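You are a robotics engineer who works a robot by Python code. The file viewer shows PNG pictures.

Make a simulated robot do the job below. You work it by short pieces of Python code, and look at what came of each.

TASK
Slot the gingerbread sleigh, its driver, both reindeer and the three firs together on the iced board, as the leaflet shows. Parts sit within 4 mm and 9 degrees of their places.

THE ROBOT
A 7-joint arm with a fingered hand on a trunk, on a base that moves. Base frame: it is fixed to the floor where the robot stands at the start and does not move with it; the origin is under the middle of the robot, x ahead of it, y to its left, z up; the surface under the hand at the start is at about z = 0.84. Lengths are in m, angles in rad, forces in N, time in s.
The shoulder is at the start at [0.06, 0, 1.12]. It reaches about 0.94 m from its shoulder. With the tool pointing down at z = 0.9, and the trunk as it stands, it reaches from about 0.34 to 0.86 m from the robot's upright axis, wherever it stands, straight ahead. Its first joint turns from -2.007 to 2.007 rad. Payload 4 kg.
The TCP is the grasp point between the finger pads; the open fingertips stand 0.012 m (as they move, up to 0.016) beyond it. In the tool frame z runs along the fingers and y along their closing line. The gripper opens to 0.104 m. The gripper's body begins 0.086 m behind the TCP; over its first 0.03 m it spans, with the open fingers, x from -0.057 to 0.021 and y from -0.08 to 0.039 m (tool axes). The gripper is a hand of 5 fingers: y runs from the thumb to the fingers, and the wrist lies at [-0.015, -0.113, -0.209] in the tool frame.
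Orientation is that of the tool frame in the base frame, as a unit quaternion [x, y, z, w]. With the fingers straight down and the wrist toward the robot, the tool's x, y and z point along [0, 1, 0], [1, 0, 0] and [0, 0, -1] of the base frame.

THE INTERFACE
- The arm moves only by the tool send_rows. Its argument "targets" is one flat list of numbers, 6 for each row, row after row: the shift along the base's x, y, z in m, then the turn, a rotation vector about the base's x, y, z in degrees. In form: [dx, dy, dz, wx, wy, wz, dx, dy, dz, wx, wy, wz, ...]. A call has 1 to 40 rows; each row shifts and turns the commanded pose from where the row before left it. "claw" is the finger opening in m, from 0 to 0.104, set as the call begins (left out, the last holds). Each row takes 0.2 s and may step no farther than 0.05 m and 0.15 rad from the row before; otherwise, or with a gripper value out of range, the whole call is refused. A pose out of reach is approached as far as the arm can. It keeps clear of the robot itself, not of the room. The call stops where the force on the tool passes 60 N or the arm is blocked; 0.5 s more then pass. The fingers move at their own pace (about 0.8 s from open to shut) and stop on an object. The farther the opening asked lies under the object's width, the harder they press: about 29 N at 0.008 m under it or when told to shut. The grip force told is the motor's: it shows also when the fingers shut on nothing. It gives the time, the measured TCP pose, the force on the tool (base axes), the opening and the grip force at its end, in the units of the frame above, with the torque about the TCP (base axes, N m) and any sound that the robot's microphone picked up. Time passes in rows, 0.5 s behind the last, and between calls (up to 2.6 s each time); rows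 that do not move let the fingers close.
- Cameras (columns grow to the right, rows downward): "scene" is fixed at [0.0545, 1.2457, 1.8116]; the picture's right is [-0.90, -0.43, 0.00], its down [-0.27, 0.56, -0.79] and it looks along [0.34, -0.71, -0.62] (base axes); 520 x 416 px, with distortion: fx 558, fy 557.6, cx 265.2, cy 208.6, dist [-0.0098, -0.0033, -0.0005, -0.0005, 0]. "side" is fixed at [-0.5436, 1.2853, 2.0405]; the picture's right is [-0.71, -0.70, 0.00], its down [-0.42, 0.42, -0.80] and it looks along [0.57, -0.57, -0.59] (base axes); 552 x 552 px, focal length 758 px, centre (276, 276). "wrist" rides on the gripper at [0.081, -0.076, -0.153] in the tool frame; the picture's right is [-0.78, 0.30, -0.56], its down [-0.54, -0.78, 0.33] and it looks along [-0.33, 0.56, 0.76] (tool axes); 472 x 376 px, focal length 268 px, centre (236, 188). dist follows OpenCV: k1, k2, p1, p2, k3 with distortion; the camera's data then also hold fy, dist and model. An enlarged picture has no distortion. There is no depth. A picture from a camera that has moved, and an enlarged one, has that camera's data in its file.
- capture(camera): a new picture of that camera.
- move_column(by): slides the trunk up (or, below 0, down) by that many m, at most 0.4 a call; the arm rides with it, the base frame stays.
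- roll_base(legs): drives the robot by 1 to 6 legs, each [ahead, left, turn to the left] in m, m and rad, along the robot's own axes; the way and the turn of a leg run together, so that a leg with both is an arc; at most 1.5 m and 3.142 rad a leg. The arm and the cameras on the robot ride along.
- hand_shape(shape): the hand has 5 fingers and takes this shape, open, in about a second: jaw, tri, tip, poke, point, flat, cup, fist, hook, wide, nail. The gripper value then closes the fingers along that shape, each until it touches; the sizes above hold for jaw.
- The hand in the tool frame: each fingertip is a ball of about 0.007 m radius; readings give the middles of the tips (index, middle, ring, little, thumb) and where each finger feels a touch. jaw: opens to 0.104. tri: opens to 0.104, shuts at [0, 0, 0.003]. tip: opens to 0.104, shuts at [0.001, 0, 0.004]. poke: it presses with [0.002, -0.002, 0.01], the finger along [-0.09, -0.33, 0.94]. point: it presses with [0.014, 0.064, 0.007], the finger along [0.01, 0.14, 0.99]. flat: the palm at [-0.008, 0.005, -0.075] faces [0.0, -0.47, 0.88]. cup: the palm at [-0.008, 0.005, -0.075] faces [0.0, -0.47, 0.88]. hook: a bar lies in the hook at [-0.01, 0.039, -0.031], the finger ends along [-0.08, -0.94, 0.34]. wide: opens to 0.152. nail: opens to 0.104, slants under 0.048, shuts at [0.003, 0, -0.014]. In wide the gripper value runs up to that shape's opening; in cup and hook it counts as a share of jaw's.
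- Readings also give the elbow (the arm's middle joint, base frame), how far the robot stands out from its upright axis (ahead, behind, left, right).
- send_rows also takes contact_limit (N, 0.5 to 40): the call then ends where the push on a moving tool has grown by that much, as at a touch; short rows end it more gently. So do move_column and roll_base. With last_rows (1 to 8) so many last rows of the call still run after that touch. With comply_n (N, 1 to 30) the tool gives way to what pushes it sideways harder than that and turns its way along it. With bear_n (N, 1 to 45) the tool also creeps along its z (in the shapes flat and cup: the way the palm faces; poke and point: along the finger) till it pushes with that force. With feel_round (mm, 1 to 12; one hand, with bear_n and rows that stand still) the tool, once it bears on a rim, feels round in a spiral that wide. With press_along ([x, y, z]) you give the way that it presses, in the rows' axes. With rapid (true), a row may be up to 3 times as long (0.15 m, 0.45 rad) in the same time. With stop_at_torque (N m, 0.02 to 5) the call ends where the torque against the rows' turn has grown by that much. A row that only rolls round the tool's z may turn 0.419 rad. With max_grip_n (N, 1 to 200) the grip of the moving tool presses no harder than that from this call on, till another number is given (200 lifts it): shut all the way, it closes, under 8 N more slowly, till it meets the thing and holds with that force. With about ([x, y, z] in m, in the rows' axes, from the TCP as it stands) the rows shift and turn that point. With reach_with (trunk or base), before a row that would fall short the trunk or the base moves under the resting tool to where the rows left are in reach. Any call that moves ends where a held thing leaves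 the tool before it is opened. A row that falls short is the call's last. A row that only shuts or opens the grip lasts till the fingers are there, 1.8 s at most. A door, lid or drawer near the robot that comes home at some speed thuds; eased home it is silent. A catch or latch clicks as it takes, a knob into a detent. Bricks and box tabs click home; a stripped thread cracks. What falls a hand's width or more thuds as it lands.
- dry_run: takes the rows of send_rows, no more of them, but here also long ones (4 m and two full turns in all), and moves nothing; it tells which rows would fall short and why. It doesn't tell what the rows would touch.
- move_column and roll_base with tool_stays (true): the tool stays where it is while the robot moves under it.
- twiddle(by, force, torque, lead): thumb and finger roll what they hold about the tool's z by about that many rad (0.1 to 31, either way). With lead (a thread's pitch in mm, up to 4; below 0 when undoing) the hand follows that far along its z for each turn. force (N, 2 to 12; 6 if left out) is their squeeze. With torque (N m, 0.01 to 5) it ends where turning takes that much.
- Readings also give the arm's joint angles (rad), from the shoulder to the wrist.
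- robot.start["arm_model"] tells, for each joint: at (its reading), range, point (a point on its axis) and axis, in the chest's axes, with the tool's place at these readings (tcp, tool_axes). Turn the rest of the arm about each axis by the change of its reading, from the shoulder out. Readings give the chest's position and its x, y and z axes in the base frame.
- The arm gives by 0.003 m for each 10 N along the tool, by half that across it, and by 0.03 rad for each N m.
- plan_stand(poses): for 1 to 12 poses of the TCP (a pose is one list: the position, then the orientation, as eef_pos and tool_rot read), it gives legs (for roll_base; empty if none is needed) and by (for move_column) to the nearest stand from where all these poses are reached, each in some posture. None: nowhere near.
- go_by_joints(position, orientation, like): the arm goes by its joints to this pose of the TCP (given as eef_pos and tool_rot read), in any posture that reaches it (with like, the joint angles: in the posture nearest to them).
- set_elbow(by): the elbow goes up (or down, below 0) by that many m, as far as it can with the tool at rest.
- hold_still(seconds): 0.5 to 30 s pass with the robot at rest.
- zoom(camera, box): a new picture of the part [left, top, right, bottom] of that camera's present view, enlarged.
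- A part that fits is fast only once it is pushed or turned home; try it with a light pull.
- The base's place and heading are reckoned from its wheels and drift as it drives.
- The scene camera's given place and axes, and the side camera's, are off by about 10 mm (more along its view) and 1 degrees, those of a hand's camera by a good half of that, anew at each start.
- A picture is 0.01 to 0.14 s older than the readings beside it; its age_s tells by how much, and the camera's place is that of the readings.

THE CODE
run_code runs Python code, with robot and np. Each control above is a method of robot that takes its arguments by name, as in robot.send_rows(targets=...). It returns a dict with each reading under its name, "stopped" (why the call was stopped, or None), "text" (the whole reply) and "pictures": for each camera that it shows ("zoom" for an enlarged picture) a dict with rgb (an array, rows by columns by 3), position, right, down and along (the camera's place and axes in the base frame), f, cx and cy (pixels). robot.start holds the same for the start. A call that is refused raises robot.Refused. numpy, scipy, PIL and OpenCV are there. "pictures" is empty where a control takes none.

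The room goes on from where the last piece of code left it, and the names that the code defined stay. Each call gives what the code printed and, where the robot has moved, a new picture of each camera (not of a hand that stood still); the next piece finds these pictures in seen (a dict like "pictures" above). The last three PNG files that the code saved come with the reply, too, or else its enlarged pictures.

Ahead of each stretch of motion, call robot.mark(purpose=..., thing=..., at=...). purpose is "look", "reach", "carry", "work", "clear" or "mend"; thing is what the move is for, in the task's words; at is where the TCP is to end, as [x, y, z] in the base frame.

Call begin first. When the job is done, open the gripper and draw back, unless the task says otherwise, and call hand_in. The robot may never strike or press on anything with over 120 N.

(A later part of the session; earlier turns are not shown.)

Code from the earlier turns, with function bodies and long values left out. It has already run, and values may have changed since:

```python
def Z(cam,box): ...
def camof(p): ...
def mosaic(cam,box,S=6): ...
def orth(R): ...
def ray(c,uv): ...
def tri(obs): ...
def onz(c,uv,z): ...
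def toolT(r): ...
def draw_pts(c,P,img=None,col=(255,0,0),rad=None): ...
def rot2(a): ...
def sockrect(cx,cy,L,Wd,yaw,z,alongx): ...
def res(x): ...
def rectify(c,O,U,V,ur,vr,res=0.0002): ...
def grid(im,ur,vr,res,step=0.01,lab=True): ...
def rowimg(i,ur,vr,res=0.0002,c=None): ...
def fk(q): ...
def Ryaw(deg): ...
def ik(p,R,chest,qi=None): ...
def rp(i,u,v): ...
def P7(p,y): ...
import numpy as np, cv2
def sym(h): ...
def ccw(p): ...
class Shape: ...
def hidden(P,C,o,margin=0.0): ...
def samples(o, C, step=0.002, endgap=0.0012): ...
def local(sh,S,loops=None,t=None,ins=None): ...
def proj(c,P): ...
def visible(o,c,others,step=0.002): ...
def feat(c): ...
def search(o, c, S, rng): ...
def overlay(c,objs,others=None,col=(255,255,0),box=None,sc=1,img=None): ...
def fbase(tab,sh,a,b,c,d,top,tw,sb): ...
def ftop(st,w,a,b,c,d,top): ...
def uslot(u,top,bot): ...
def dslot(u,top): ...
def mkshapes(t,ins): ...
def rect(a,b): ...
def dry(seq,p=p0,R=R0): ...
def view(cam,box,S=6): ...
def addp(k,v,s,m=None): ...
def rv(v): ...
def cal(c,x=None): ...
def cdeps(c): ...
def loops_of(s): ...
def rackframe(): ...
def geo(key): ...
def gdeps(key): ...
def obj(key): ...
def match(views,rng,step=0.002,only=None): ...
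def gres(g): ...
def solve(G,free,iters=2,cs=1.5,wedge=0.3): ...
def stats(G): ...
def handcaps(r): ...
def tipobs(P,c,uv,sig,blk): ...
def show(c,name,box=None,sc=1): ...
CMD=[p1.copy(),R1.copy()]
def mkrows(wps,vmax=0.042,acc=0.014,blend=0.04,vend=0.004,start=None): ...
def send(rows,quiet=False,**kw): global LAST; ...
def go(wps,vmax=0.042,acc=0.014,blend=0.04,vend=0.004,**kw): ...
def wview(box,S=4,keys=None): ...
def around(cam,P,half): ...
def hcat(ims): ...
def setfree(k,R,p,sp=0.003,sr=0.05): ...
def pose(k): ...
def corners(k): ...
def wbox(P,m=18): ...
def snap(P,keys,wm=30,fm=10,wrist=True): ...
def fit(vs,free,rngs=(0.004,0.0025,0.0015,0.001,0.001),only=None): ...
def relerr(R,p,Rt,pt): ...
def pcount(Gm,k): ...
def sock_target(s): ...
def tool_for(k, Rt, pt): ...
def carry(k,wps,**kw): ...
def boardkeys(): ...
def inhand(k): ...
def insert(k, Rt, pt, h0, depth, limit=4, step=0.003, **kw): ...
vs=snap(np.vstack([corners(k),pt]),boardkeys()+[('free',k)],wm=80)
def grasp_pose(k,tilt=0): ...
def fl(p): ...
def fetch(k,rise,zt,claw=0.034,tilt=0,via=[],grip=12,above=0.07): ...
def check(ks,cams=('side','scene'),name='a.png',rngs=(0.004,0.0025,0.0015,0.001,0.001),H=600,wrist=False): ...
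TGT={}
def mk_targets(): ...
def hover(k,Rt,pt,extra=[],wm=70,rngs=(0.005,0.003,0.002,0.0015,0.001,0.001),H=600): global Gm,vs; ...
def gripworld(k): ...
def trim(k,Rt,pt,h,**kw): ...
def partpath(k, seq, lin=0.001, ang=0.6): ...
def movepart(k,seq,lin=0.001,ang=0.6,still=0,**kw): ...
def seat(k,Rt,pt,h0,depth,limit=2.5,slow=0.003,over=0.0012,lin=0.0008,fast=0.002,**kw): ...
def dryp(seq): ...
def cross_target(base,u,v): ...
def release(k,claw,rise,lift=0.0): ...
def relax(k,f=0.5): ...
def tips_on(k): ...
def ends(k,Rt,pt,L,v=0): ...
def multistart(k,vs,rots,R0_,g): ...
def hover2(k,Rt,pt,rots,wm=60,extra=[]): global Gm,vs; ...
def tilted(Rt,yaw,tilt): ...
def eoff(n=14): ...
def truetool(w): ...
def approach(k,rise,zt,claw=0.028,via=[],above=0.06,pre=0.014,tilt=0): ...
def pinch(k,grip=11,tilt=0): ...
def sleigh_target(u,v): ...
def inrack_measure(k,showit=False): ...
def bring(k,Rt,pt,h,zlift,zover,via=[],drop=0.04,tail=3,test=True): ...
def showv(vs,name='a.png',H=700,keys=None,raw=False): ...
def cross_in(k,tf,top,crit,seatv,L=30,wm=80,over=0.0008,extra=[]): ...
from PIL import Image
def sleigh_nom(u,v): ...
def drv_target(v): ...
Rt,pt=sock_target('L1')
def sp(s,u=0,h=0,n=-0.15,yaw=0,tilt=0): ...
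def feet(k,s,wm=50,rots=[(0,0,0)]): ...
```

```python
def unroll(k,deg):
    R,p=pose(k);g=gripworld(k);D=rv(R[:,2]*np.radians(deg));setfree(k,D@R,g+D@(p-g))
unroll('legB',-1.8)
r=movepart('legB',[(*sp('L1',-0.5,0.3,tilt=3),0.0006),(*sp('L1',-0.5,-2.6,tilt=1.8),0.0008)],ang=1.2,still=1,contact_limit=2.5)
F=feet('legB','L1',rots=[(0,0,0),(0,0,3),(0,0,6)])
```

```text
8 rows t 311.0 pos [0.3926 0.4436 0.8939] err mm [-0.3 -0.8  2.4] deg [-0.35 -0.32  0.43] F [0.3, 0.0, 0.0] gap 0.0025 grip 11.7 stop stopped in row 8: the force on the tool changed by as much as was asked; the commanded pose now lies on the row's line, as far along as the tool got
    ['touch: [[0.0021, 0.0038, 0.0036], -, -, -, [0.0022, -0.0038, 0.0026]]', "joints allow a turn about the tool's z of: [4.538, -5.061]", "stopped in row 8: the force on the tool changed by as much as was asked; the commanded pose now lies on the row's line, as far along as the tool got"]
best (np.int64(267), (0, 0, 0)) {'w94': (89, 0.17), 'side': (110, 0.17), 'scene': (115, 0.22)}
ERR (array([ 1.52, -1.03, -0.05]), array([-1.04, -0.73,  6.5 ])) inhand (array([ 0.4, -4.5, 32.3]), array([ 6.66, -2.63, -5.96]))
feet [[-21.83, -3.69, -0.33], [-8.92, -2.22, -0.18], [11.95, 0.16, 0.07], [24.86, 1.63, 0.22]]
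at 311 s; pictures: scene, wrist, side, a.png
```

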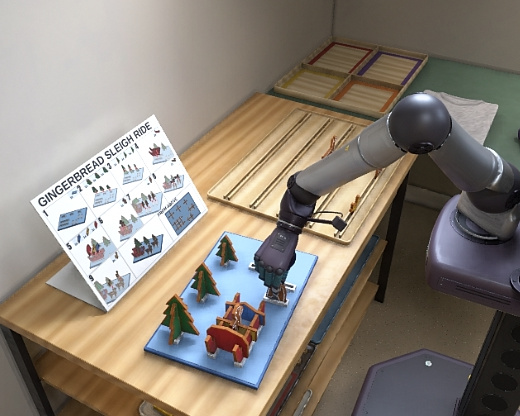

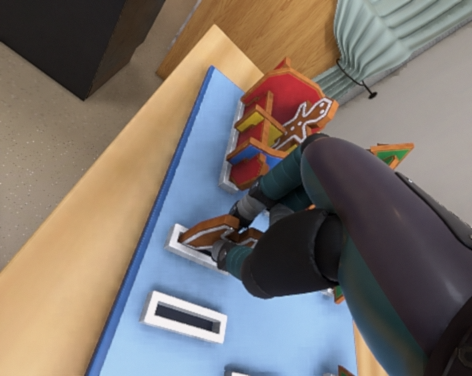

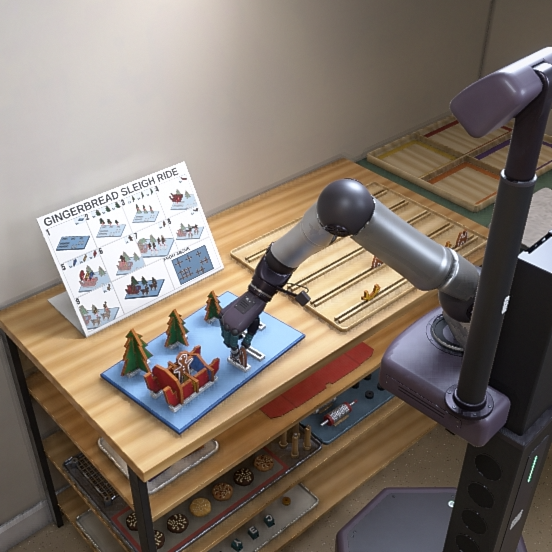

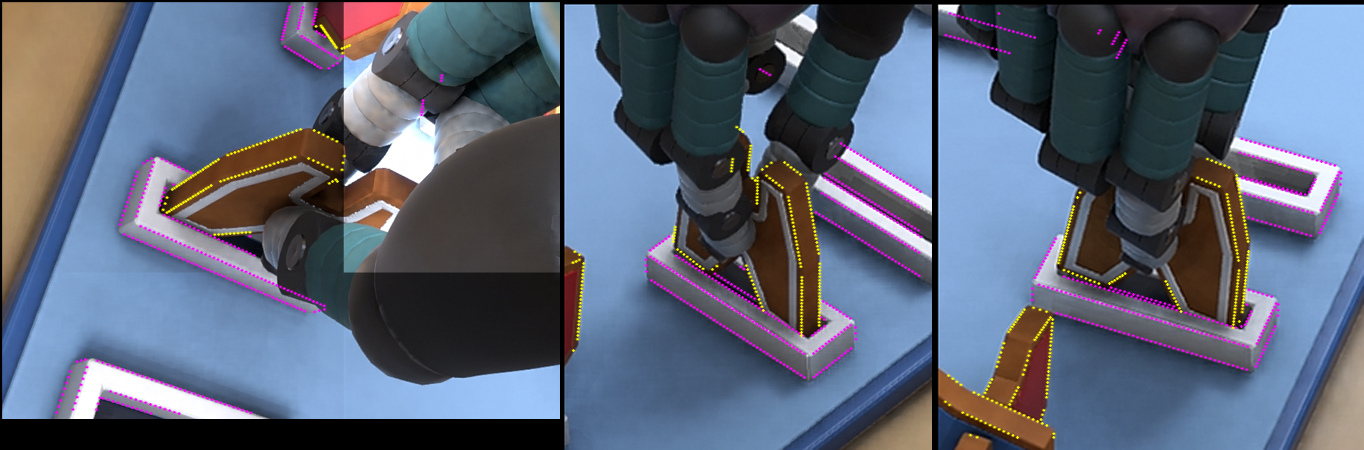

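```python
R,p=pose('legB');Pf=np.array([[10,0,0],[28,0,0],[24,8,0],[24,-6,0]])/1000@R.T+p
v2=[around(c,Pf,5) for c in('side','scene')]
for c in v2: c['keys']=boardkeys()+[('free','legB')]
ims=[]
for c in v2:
    sc=420/c['img'].shape[0];objs=[obj(k) for k in c['keys']]
    ims.append(cv2.resize(c['img'],None,fx=sc,fy=sc,interpolation=cv2.INTER_CUBIC))
    ims.append(overlay(cal(c),objs,objs,sc=sc))
Image.fromarray(hcat(ims[:2])).save('a.png');Image.fromarray(hcat(ims[2:])).save('b.png')
showv(vs[:1],'c.png',450,raw=True)
```

```text
at 311 s; pictures: a.png, b.png, c.png
```

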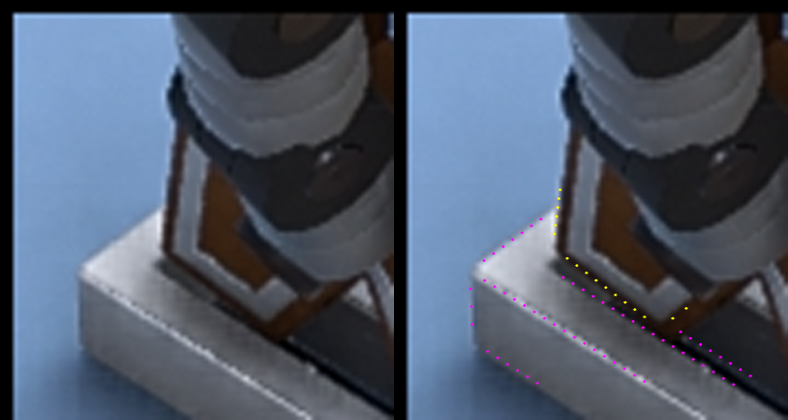

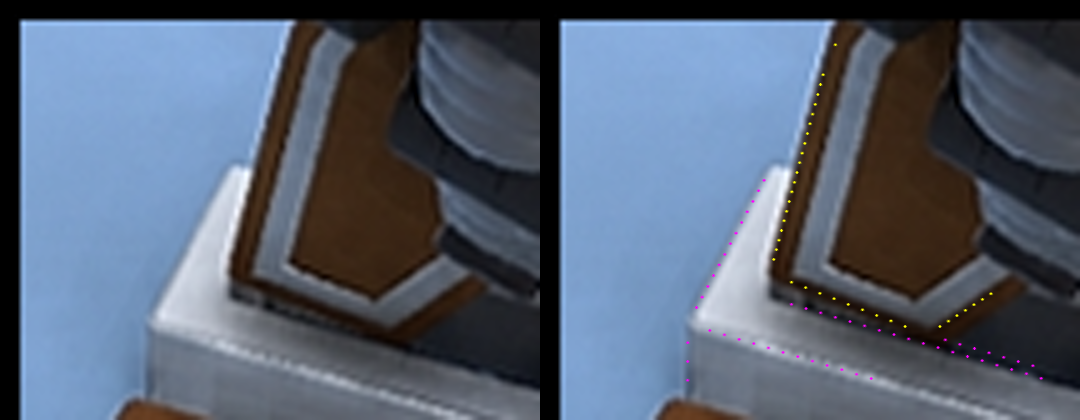

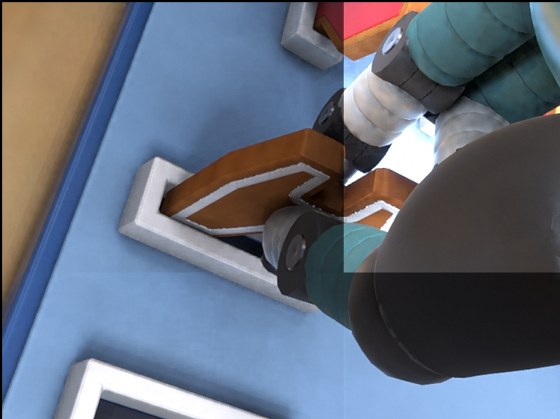

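```python
unroll('legB',-3.0)
robot.mark(purpose='mend',thing='reindeer legs',at=fl(CMD[0]-[0,0,0.008]))
r=movepart('legB',[(*sp('L1',-0.6,1.0,n=-0.05,tilt=4),0.0006)],ang=1.2,still=1)
F=feet('legB','L1',rots=[(0,0,0),(0,0,3),(0,0,-3)])
```

```text
5 rows t 312.5 pos [0.393  0.4415 0.8952] err mm [ 1.2 -1.5 -0.9] deg [0.32 0.13 0.04] F [1.0, 0.0, -0.1] gap 0.0025 grip 12.1 stop None
    ['touch: [[0.0024, 0.0029, 0.0042], -, -, -, [0.0016, -0.0036, 0.0027]]', "joints allow a turn about the tool's z of: [4.712, -4.887]"]
best (np.int64(260), (0, 0, 0)) {'w95': (92, 0.17), 'side': (110, 0.19), 'scene': (118, 0.22)}
ERR (array([-0.4 ,  0.33,  0.1 ]), array([ 1.12, -1.01,  4.34])) inhand (array([ 1.9, -4.9, 33. ]), array([ 5.71,  0.02, -4.75]))
feet [[-23.83, -1.45, -0.33], [-10.87, -0.46, -0.09], [10.07, 1.12, 0.29], [23.03, 2.1, 0.53]]
at 312 s; pictures: scene, wrist, side, a.png
```

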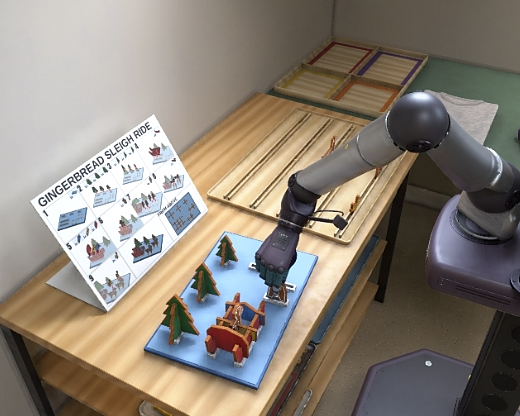

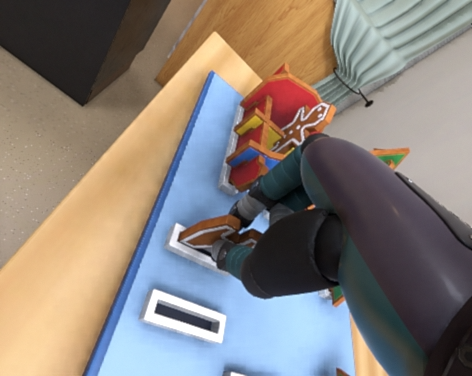

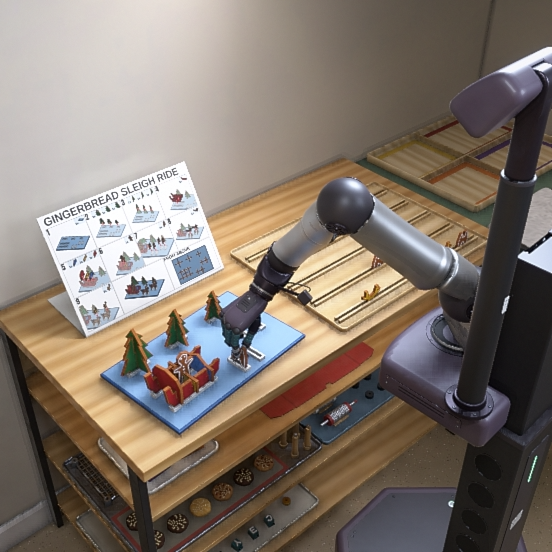

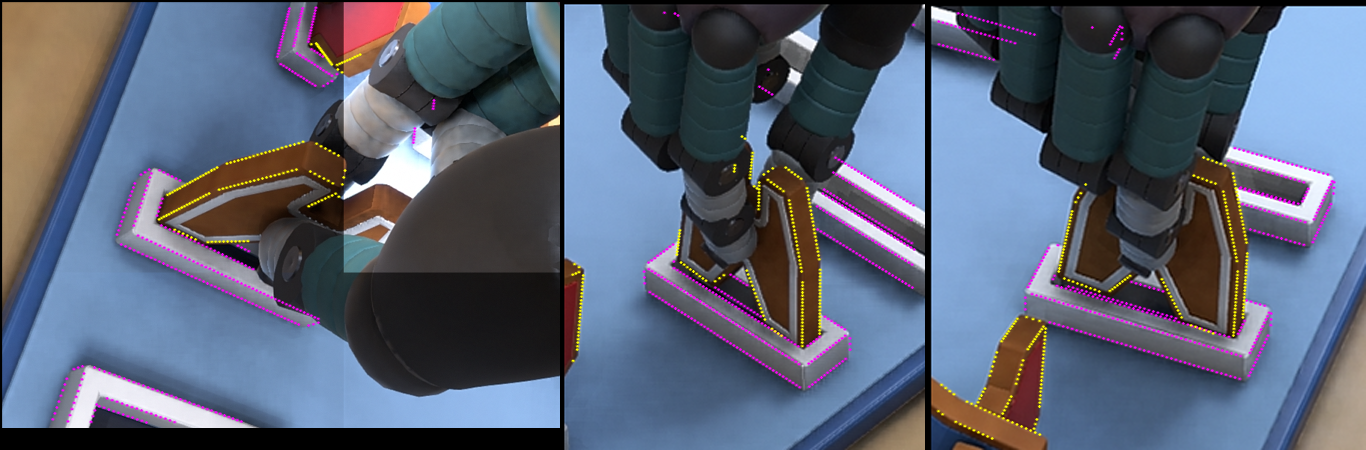

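```python
r=movepart('legB',[(*sp('L1',-0.5,0.0,n=-0.1,yaw=-0.3,tilt=3.6),0.0005),(*sp('L1',-0.5,-2.4,n=-0.1,yaw=-0.3,tilt=2.2),0.0007)],ang=1.0,still=1,contact_limit=2.5)
F=feet('legB','L1',rots=[(0,0,0),(0,0,3),(0,0,-3)])
```

```text
7 rows t 314.1 pos [0.3932 0.4438 0.8922] err mm [ 0.3 -0.1 -1.1] deg [ 0.22 -0.11 -0.01] F [0.7, -0.1, -0.1] gap 0.0025 grip 11.2 stop None
    ['touch: [[0.0021, 0.0022, 0.004], -, -, -, [0.0024, -0.003, 0.0028]]', "joints allow a turn about the tool's z of: [4.712, -4.887]"]
best (np.int64(263), (0, 0, 0)) {'w96': (84, 0.15), 'side': (109, 0.18), 'scene': (109, 0.25)}
ERR (array([-0.35, -2.16,  0.13]), array([ 0.36, -0.87,  2.78])) inhand (array([ 1.7, -5.1, 32.8]), array([ 5.33, -0.57, -4.21]))
feet [[-23.82, -3.3, -0.23], [-10.84, -2.67, -0.03], [10.13, -1.66, 0.29], [23.12, -1.03, 0.49]]
at 314 s; pictures: scene, wrist, side, a.png
```

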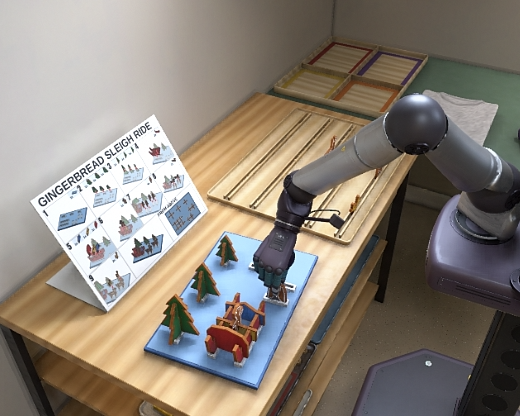

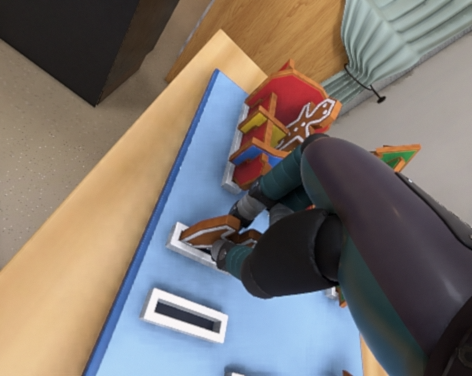

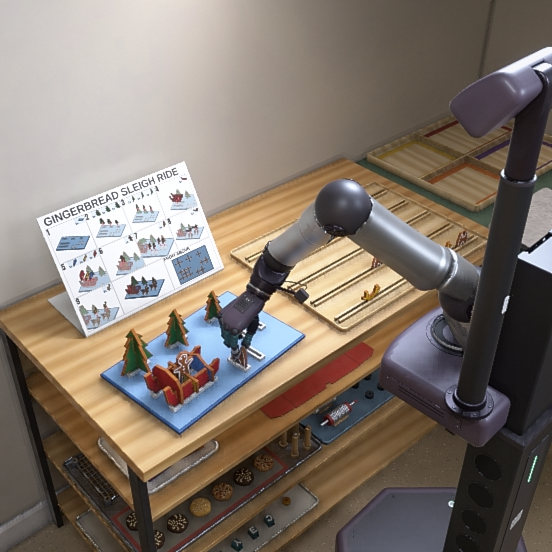

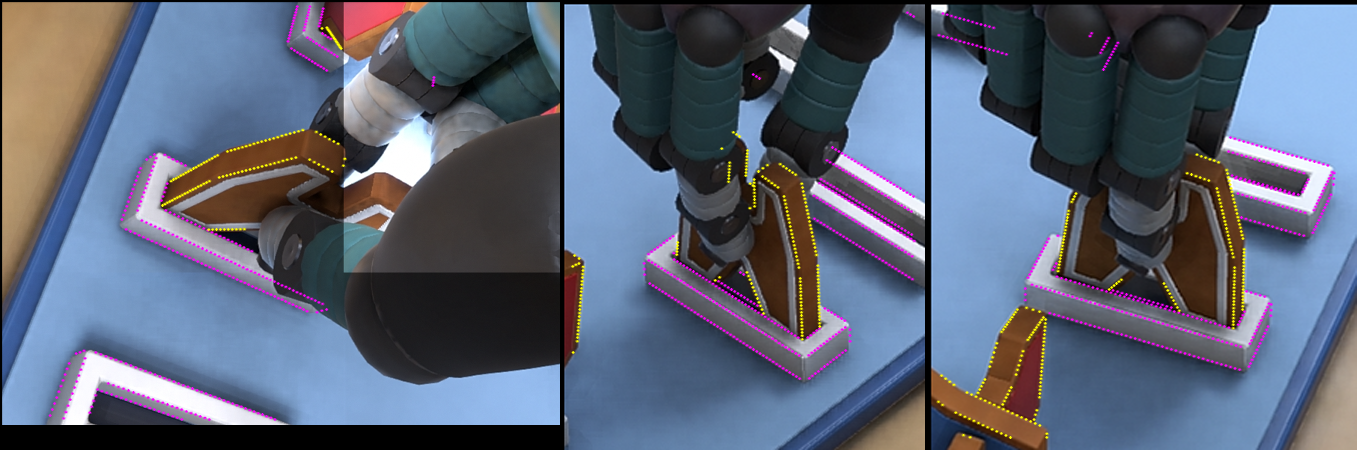

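```python
robot.mark(purpose='carry',thing='reindeer legs',at=fl(CMD[0]-[0,0,0.007]))
r=movepart('legB',[(*sp('L1',-0.1,-6.5,n=0.1,yaw=-0.4,tilt=0.3),0.0015),(*sp('L1',-0.1,-9.5,n=0.1,yaw=-0.4,tilt=0),0.001)],ang=1.0,contact_limit=2.5)
F=feet('legB','L1',rots=[(0,0,0),(0,0,3),(0,0,-3)])
```

```text
6 rows t 315.9 pos [0.3936 0.4429 0.8851] err mm [-1.1 -1.3 -0.8] deg [ 0.42 -0.02 -0.  ] F [-0.6, -1.7, 1.6] gap 0.0027 grip 11.4 stop None
    ['touch: [[0.0015, 0.0033, 0.0032], -, -, -, [0.0009, -0.0045, 0.0032]]', "joints allow a turn about the tool's z of: [4.538, -4.887]"]
best (np.int64(223), (0, 0, -3)) {'w97': (76, 0.12), 'side': (87, 0.1), 'scene': (89, 0.17)}
ERR (array([ 0.57, -8.48, -0.35]), array([-0.58, -0.11, -0.06])) inhand (array([ 1.1, -4.5, 31.8]), array([ 5.92, -0.51, -4.49]))
feet [[-22.93, -8.45, -0.39], [-9.93, -8.47, -0.37], [11.07, -8.49, -0.33], [24.07, -8.5, -0.3]]
at 316 s; pictures: scene, wrist, side, a.png
```

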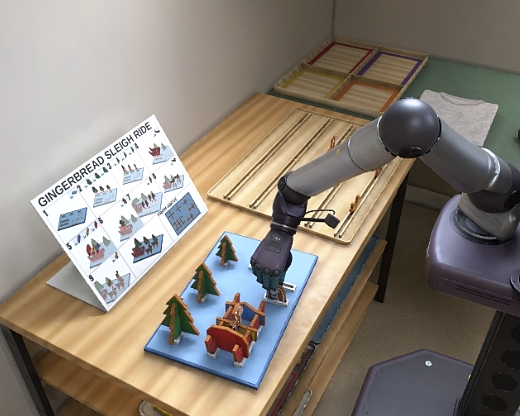

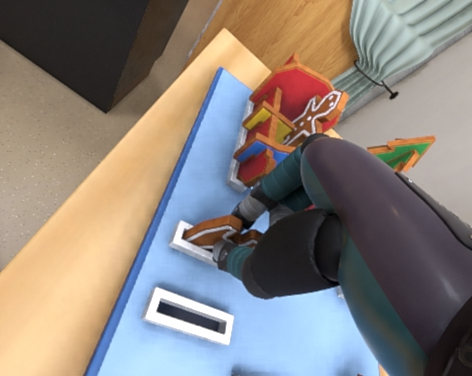

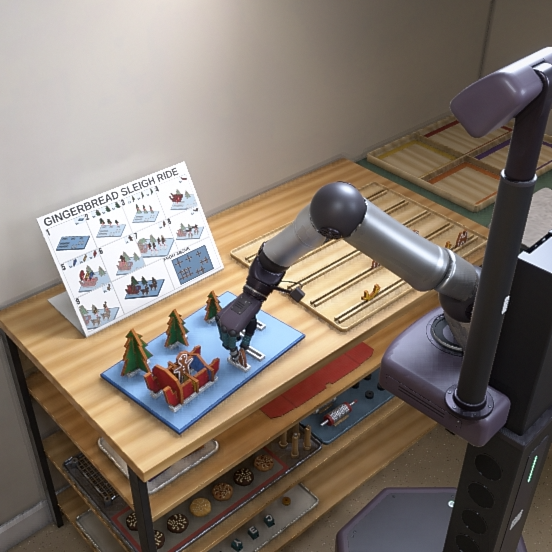

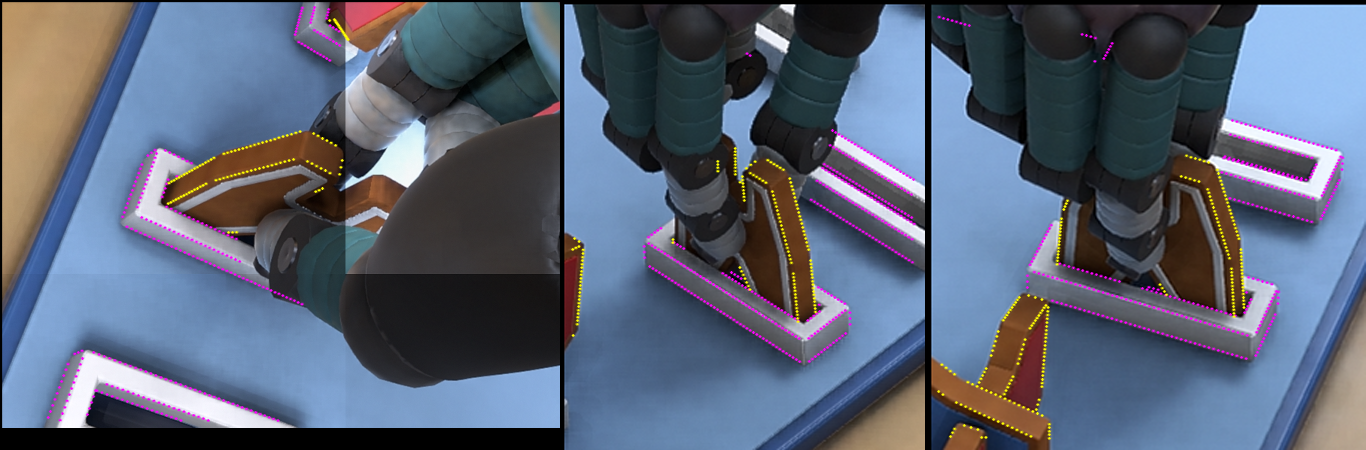

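```python
for k in ['legB','legA','legC','legD']: TGT[k]=(TGT[k][0],np.r_[TGT[k][1][:2],0.8623-0.0085])
release('legB',0.022,0.045)
approach('legA',0.04,0.955,claw=0.026)
check(['legB'])
```

```text
1 rows t 317.4 pos [0.3941 0.443  0.8846] err mm [-0.6 -1.2 -1.3] deg [ 0.19  0.11 -0.11] F [-0.2, 0.1, 0.0] gap 0.0236 grip 0.1 stop None
    ['mean force: [-0.49, 0.0, 0.69]', "joints allow a turn about the tool's z of: [4.538, -4.887]"]
20 rows t 322.5 pos [ 0.4114 -0.0842  0.8916] err mm [-0.2  0.9 -1.4] deg [ 0.07 -0.12 -0.11] F [-0.5, 0.6, 0.3] gap 0.0266 grip 0.0 stop None
    ["joints allow a turn about the tool's z of: [4.014, -5.411]"]
legB {'side': (139, 0.17), 'scene': (139, 0.23)} (array([ 0.42, -0.36,  0.27]), array([-0.42, -0.49,  0.4 ]))
at 323 s; pictures: scene, wrist, side, a.png
```

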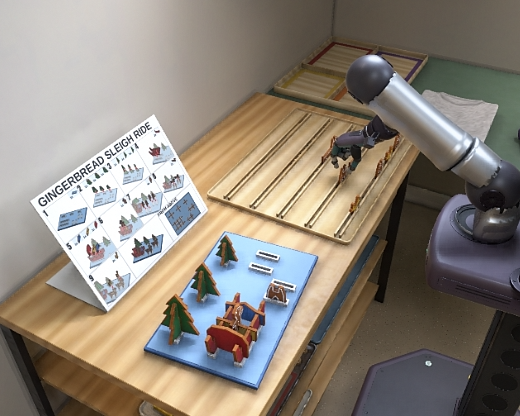

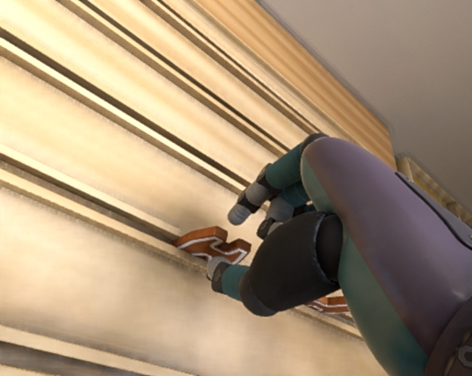

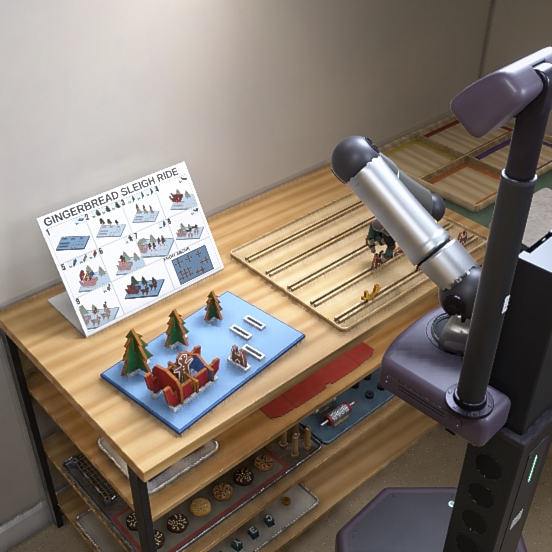

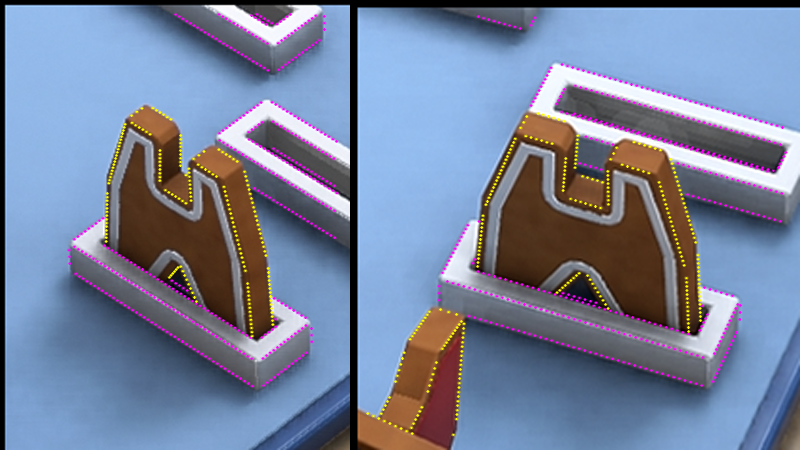

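```python
pinch('legA',11.5)
inrack_measure('legA',True);tips_on('legA')
```

```text
to go [  0.7  -0.7 -13.5] by reading [  0.2  -1.9 -13.6] {'w98': (146, 0.13)}
3 rows t 323.7 pos [ 0.4118 -0.0852  0.8779] err mm [-0.5  0.6 -1.6] deg [ 0.24 -0.13 -0.1 ] F [-0.3, 0.3, 0.5] gap 0.0266 grip 0.0 stop None
    ["joints allow a turn about the tool's z of: [4.014, -5.411]"]
1 rows t 325.5 pos [ 0.4116 -0.0854  0.8778] err mm [-0.7  0.4 -1.7] deg [ 0.07 -0.12 -0.11] F [0.3, -0.6, -0.2] gap 0.0042 grip 11.2 stop None
    ['mean force: [-0.37, 0.09, -0.02]', 'touch: [[0.0027, 0.0033, 0.0032], -, -, -, [0.0011, -0.0034, 0.0031]]', "joints allow a turn about the tool's z of: [4.014, -5.411]"]
at rack {'w99': (42, 0.24), 'side': (90, 0.11), 'scene': (96, 0.11)} (array([-0.2 ,  1.02,  0.66]), array([-4.33,  0.45,  1.45])) (array([ 0.4, -5.6, 34. ]), array([ 9.27, -1.59, -4.81]))
tips in part frame [[-1.9 29.7 -6.6]
 [-0.9 28.8  9.3]] [0.0036, 0.0064, 0.0042] [0.0012, -0.0093, 0.0025] ['touch: [[0.0027, 0.0033, 0.0032], -, -, -, [0.0011, -0.0034, 0.0031]]']
touch [[-1.3 30.2 -3.3]
 [-0.2 29.2  3.4]]
at 326 s; pictures: scene, wrist, side, b.png
```

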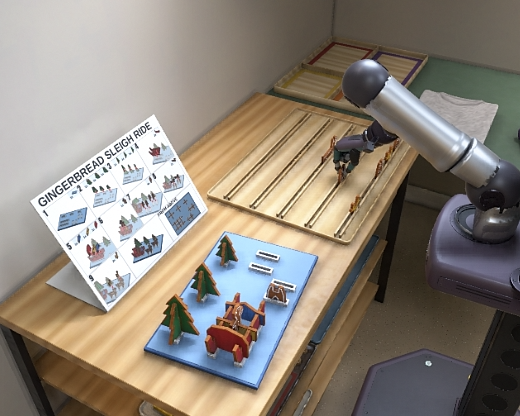

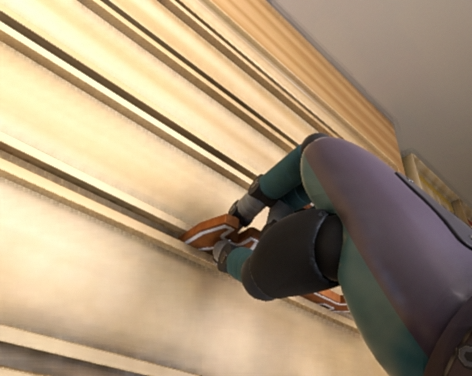

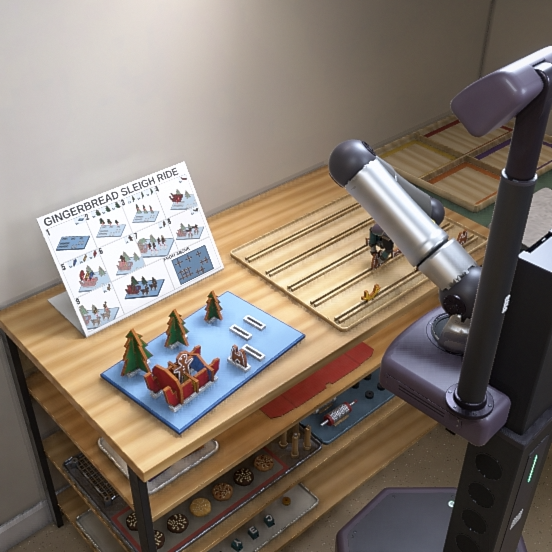

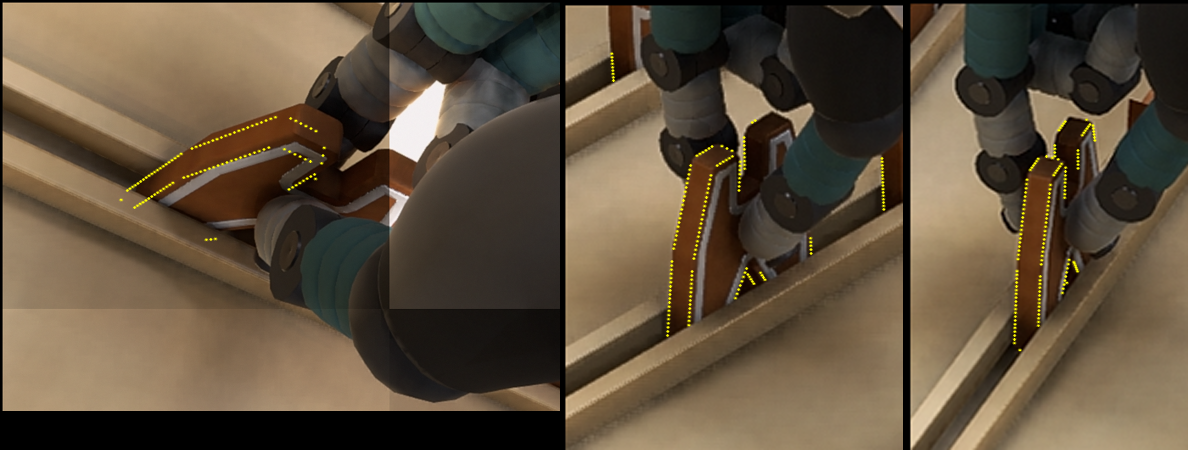

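```python
relax('legA',0.8)
Rt,pt=sp('L2',0,0,n=0,yaw=-1.5,tilt=4)
bring('legA',Rt,pt,0.0058,0.06,0.04,drop=0.025)
F=feet('legA','L2',rots=[(0,0,0),(0,5,0),(0,-5,0),(4,0,0),(-4,0,0)])
```

```text
22 rows t 331.0 pos [0.3945 0.3959 0.9013] err mm [-0.   1.8 -0.8] deg [ 0.08  0.25 -0.11] F [0.3, 0.1, -0.3] gap 0.0053 grip 11.1 stop None
    ['touch: [[0.0014, 0.0031, 0.0021], -, -, -, [0.0018, -0.0043, 0.0028]]', "joints allow a turn about the tool's z of: [4.887, -4.887]"]
best (np.int64(273), (0, -5, 0)) {'w100': (87, 0.11), 'side': (118, 0.13), 'scene': (116, 0.18)}
ERR (array([-1.28,  6.05, -0.36]), array([ 1.48, -8.38,  1.77])) inhand (array([ 1.9, -3.1, 33.6]), array([4.54, 0.46, 2.57]))
feet [[-24.52, 5.37, -3.79], [-11.67, 5.75, -1.89], [9.1, 6.36, 1.18], [21.95, 6.73, 3.08]]
at 331 s; pictures: scene, wrist, side, a.png
```

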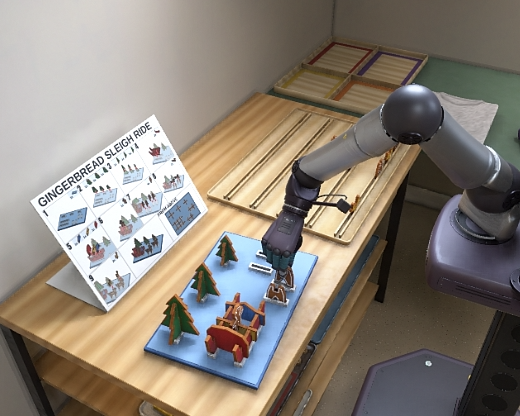

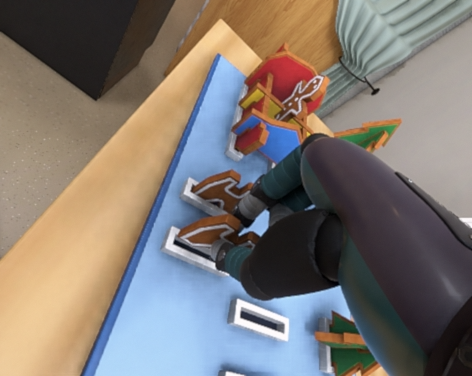

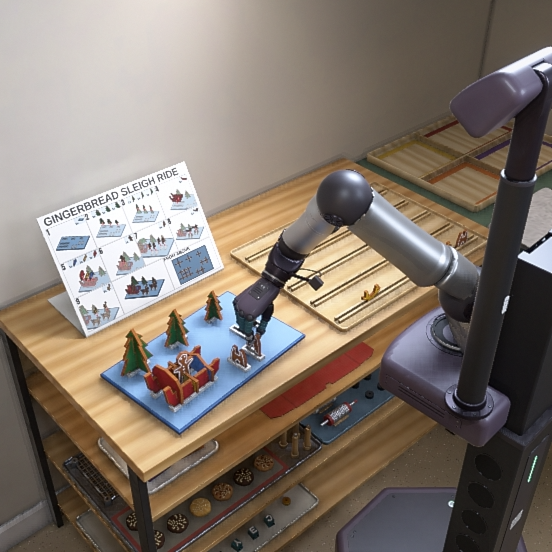

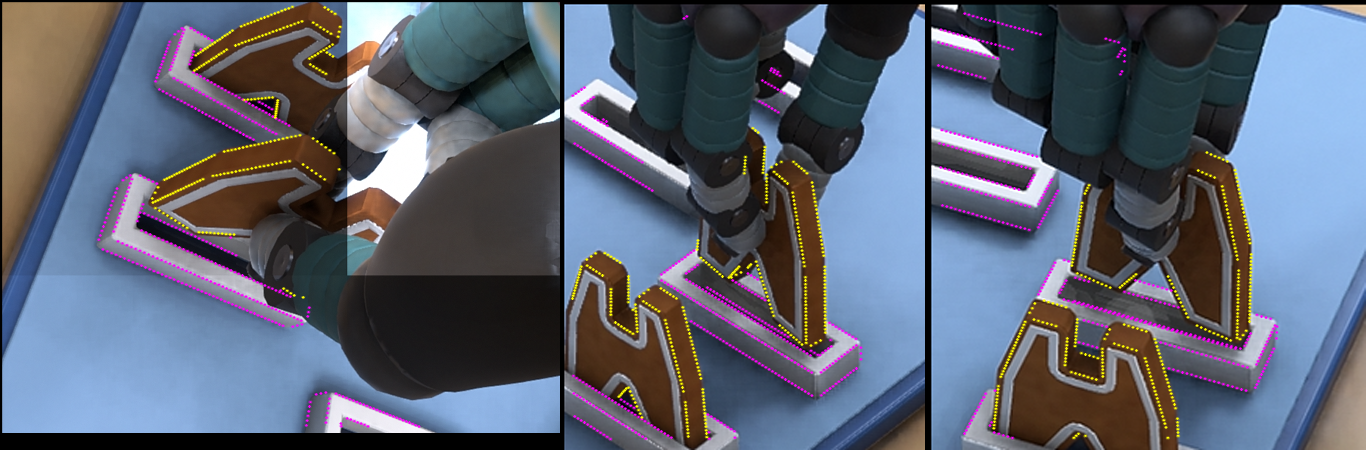

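```python
r=movepart('legA',[(*sp('L2',-0.1,4.1,n=0.05,yaw=-1.5,tilt=4.5),0.0007)],ang=1.6,still=2,contact_limit=2.5)
F=feet('legA','L2',rots=[(0,0,0),(0,3,0),(0,-3,0)])
```

```text
7 rows t 332.6 pos [0.3939 0.3951 0.8982] err mm [-0.2  0.4 -2. ] deg [0.18 0.2  0.01] F [-0.2, 0.0, 0.2] gap 0.0057 grip 11.3 stop None
    ['mean force: [-0.31, -0.31, -0.57]', 'touch: [[0.002, 0.0029, 0.0026], -, -, -, [0.0009, -0.0036, 0.0035]]', "joints allow a turn about the tool's z of: [4.887, -4.712]"]
best (np.int64(249), (0, 0, 0)) {'w101': (93, 0.17), 'side': (108, 0.23), 'scene': (100, 0.18)}
ERR (array([0.17, 4.31, 1.1 ]), array([-0.81,  1.68,  5.82])) inhand (array([ 1.6, -4.1, 33.3]), array([ 5.16, -0.73, -0.69]))
feet [[-23.2, 1.94, 1.81], [-10.28, 3.25, 1.42], [10.61, 5.38, 0.79], [23.53, 6.69, 0.4]]
at 333 s; pictures: scene, wrist, side, a.png
```

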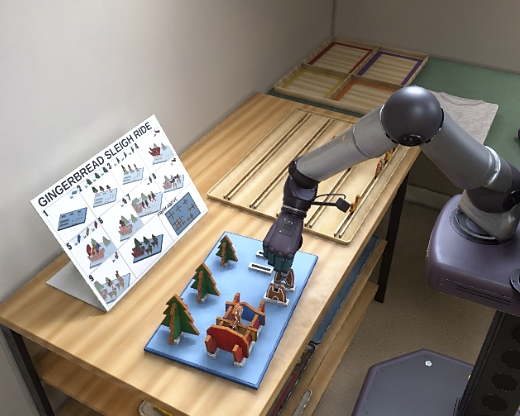

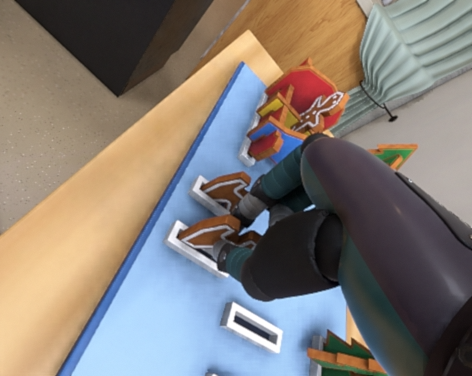

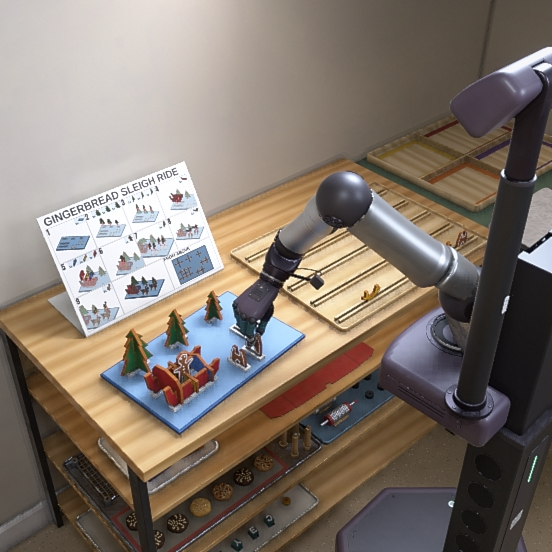

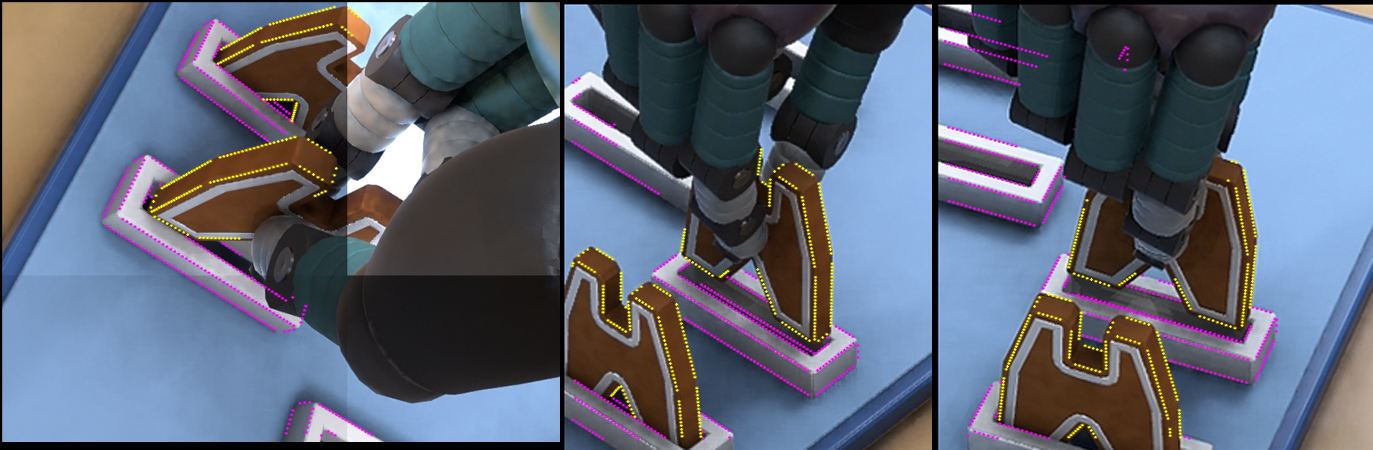

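```python
def spc(s,uc,hc,nc,yaw=0,tilt=4.5):
    # pose by the near foot's outer corner
    R,p=sock_target(s);Rn=tilted(R,yaw,tilt);return Rn,p+R@np.array([uc,hc,nc])/1000-Rn@np.array([-0.0235,0,0])
r=movepart('legA',[(*spc('L2',-23.3,1.8,0.4,yaw=-0.3,tilt=5.5),0.0005),(*spc('L2',-23.3,0.9,-0.35,yaw=-0.7,tilt=5.3),0.0004),(*spc('L2',-23.7,-0.9,-0.2,yaw=-0.7,tilt=5),0.0007)],ang=1.0,still=1,contact_limit=2.5)
F=feet('legA','L2',rots=[(0,0,0),(0,3,0),(0,0,-3)])
```

```text
10 rows t 334.8 pos [0.3956 0.3945 0.8956] err mm [ 1.5 -0.8 -1.5] deg [-0.02  0.25  0.12] F [-0.7, -0.3, -0.7] gap 0.0057 grip 12.1 stop None
    ['touch: [[0.0017, 0.003, 0.0021], -, -, -, [0.0016, -0.0037, 0.0027]]', "joints allow a turn about the tool's z of: [4.887, -4.887]"]
best (np.int64(268), (0, 0, 0)) {'w102': (96, 0.19), 'side': (114, 0.19), 'scene': (112, 0.19)}
ERR (array([0.6 , 1.22, 0.58]), array([-0.07, -0.88,  5.  ])) inhand (array([ 0.7, -4.6, 33.3]), array([ 5.21, -0.74, -0.51]))
feet [[-22.81, -0.83, 0.22], [-9.86, 0.3, 0.42], [11.06, 2.13, 0.74], [24.01, 3.27, 0.94]]
at 335 s; pictures: scene, wrist, side, a.png
```

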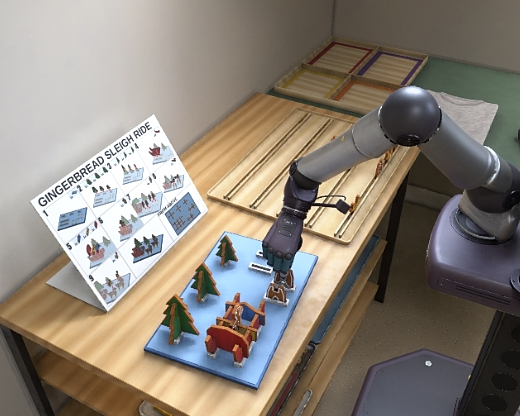

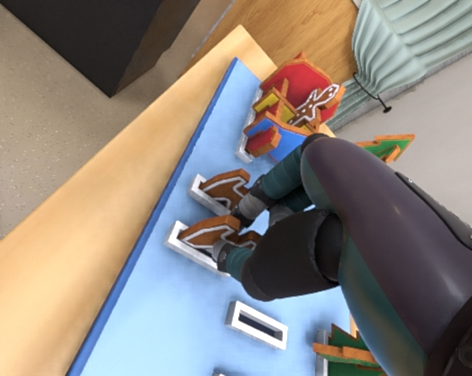

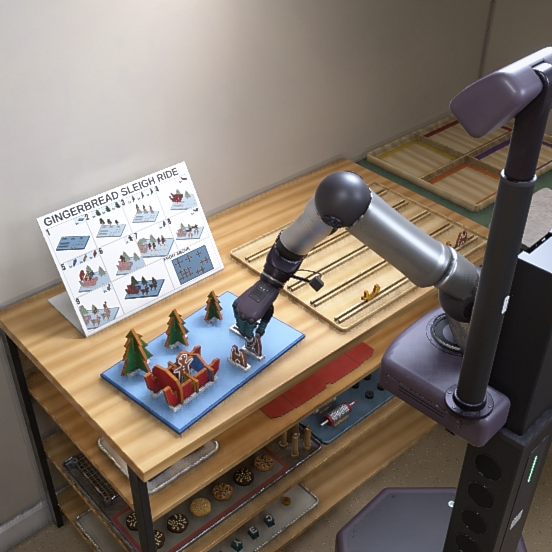

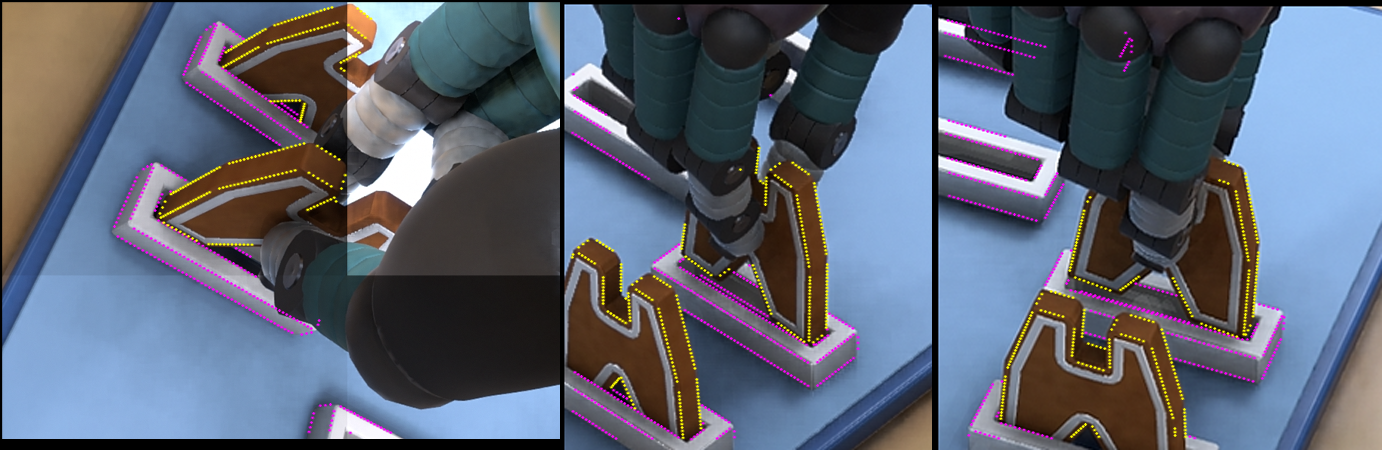

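```python
r=movepart('legA',[(*spc('L2',-23.9,-1.0,-0.1,yaw=0,tilt=5),0.0005),(*spc('L2',-24.0,-3.3,-0.1,yaw=0,tilt=3),0.0007)],ang=1.0,still=1,contact_limit=2.5)
F=feet('legA','L2',rots=[(0,0,0),(0,0,3),(0,0,-3)])
def legseat(k,s):
    r=movepart(k,[(*sp(s,-0.1,-6.0,n=0.05,yaw=-0.3,tilt=0.3),0.0015),(*sp(s,-0.1,-9.1,n=0.05,yaw=-0.3,tilt=0),0.001)],ang=1.0,contact_limit=2.5)
    return feet(k,s,rots=[(0,0,0),(0,0,3),(0,0,-3)])
if F[:,1].max()<0.3: F=legseat('legA','L2')
```

```text
9 rows t 336.8 pos [0.3945 0.3965 0.8924] err mm [ 0.4  0.6 -1.4] deg [-0.11 -0.17 -0.35] F [-1.2, -0.4, 0.3] gap 0.0057 grip 12.0 stop None
    ['touch: [[0.0019, 0.0029, 0.0035], -, -, -, [0.0009, -0.0035, 0.0029]]', "joints allow a turn about the tool's z of: [4.887, -4.712]"]
best (np.int64(256), (0, 0, 0)) {'w103': (89, 0.14), 'side': (110, 0.2), 'scene': (105, 0.21)}
ERR (array([-0.56, -2.22, -0.46]), array([-0.56, -0.14,  3.56])) inhand (array([ 0.7, -4.2, 33.5]), array([ 5.76, -1.31, -0.41]))
feet [[-24.01, -3.68, -0.51], [-11.04, -2.87, -0.48], [9.92, -1.57, -0.44], [22.89, -0.76, -0.41]]
8 rows t 338.9 pos [0.397  0.3938 0.8875] err mm [ 0.3 -1.4  0.6] deg [ 0.01 -0.19 -0.12] F [-0.1, 0.1, 1.6] gap 0.0056 grip 11.7 stop None
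    ['touch: [[0.0016, 0.0029, 0.0029], -, -, -, [0.0015, -0.0033, 0.0035]]', "joints allow a turn about the tool's z of: [4.887, -4.712]"]
best (np.int64(228), (0, 0, 0)) {'w104': (78, 0.14), 'side': (97, 0.12), 'scene': (92, 0.19)}
ERR (array([-0.31, -8.72,  0.21]), array([0.12, 0.34, 0.21])) inhand (array([ 1. , -4.4, 33.1]), array([ 5.65, -1.49, -1.06]))
feet [[-23.81, -8.81, 0.35], [-10.81, -8.76, 0.28], [10.19, -8.68, 0.15], [23.19, -8.63, 0.08]]
at 339 s; pictures: scene, wrist, side, a.png
```

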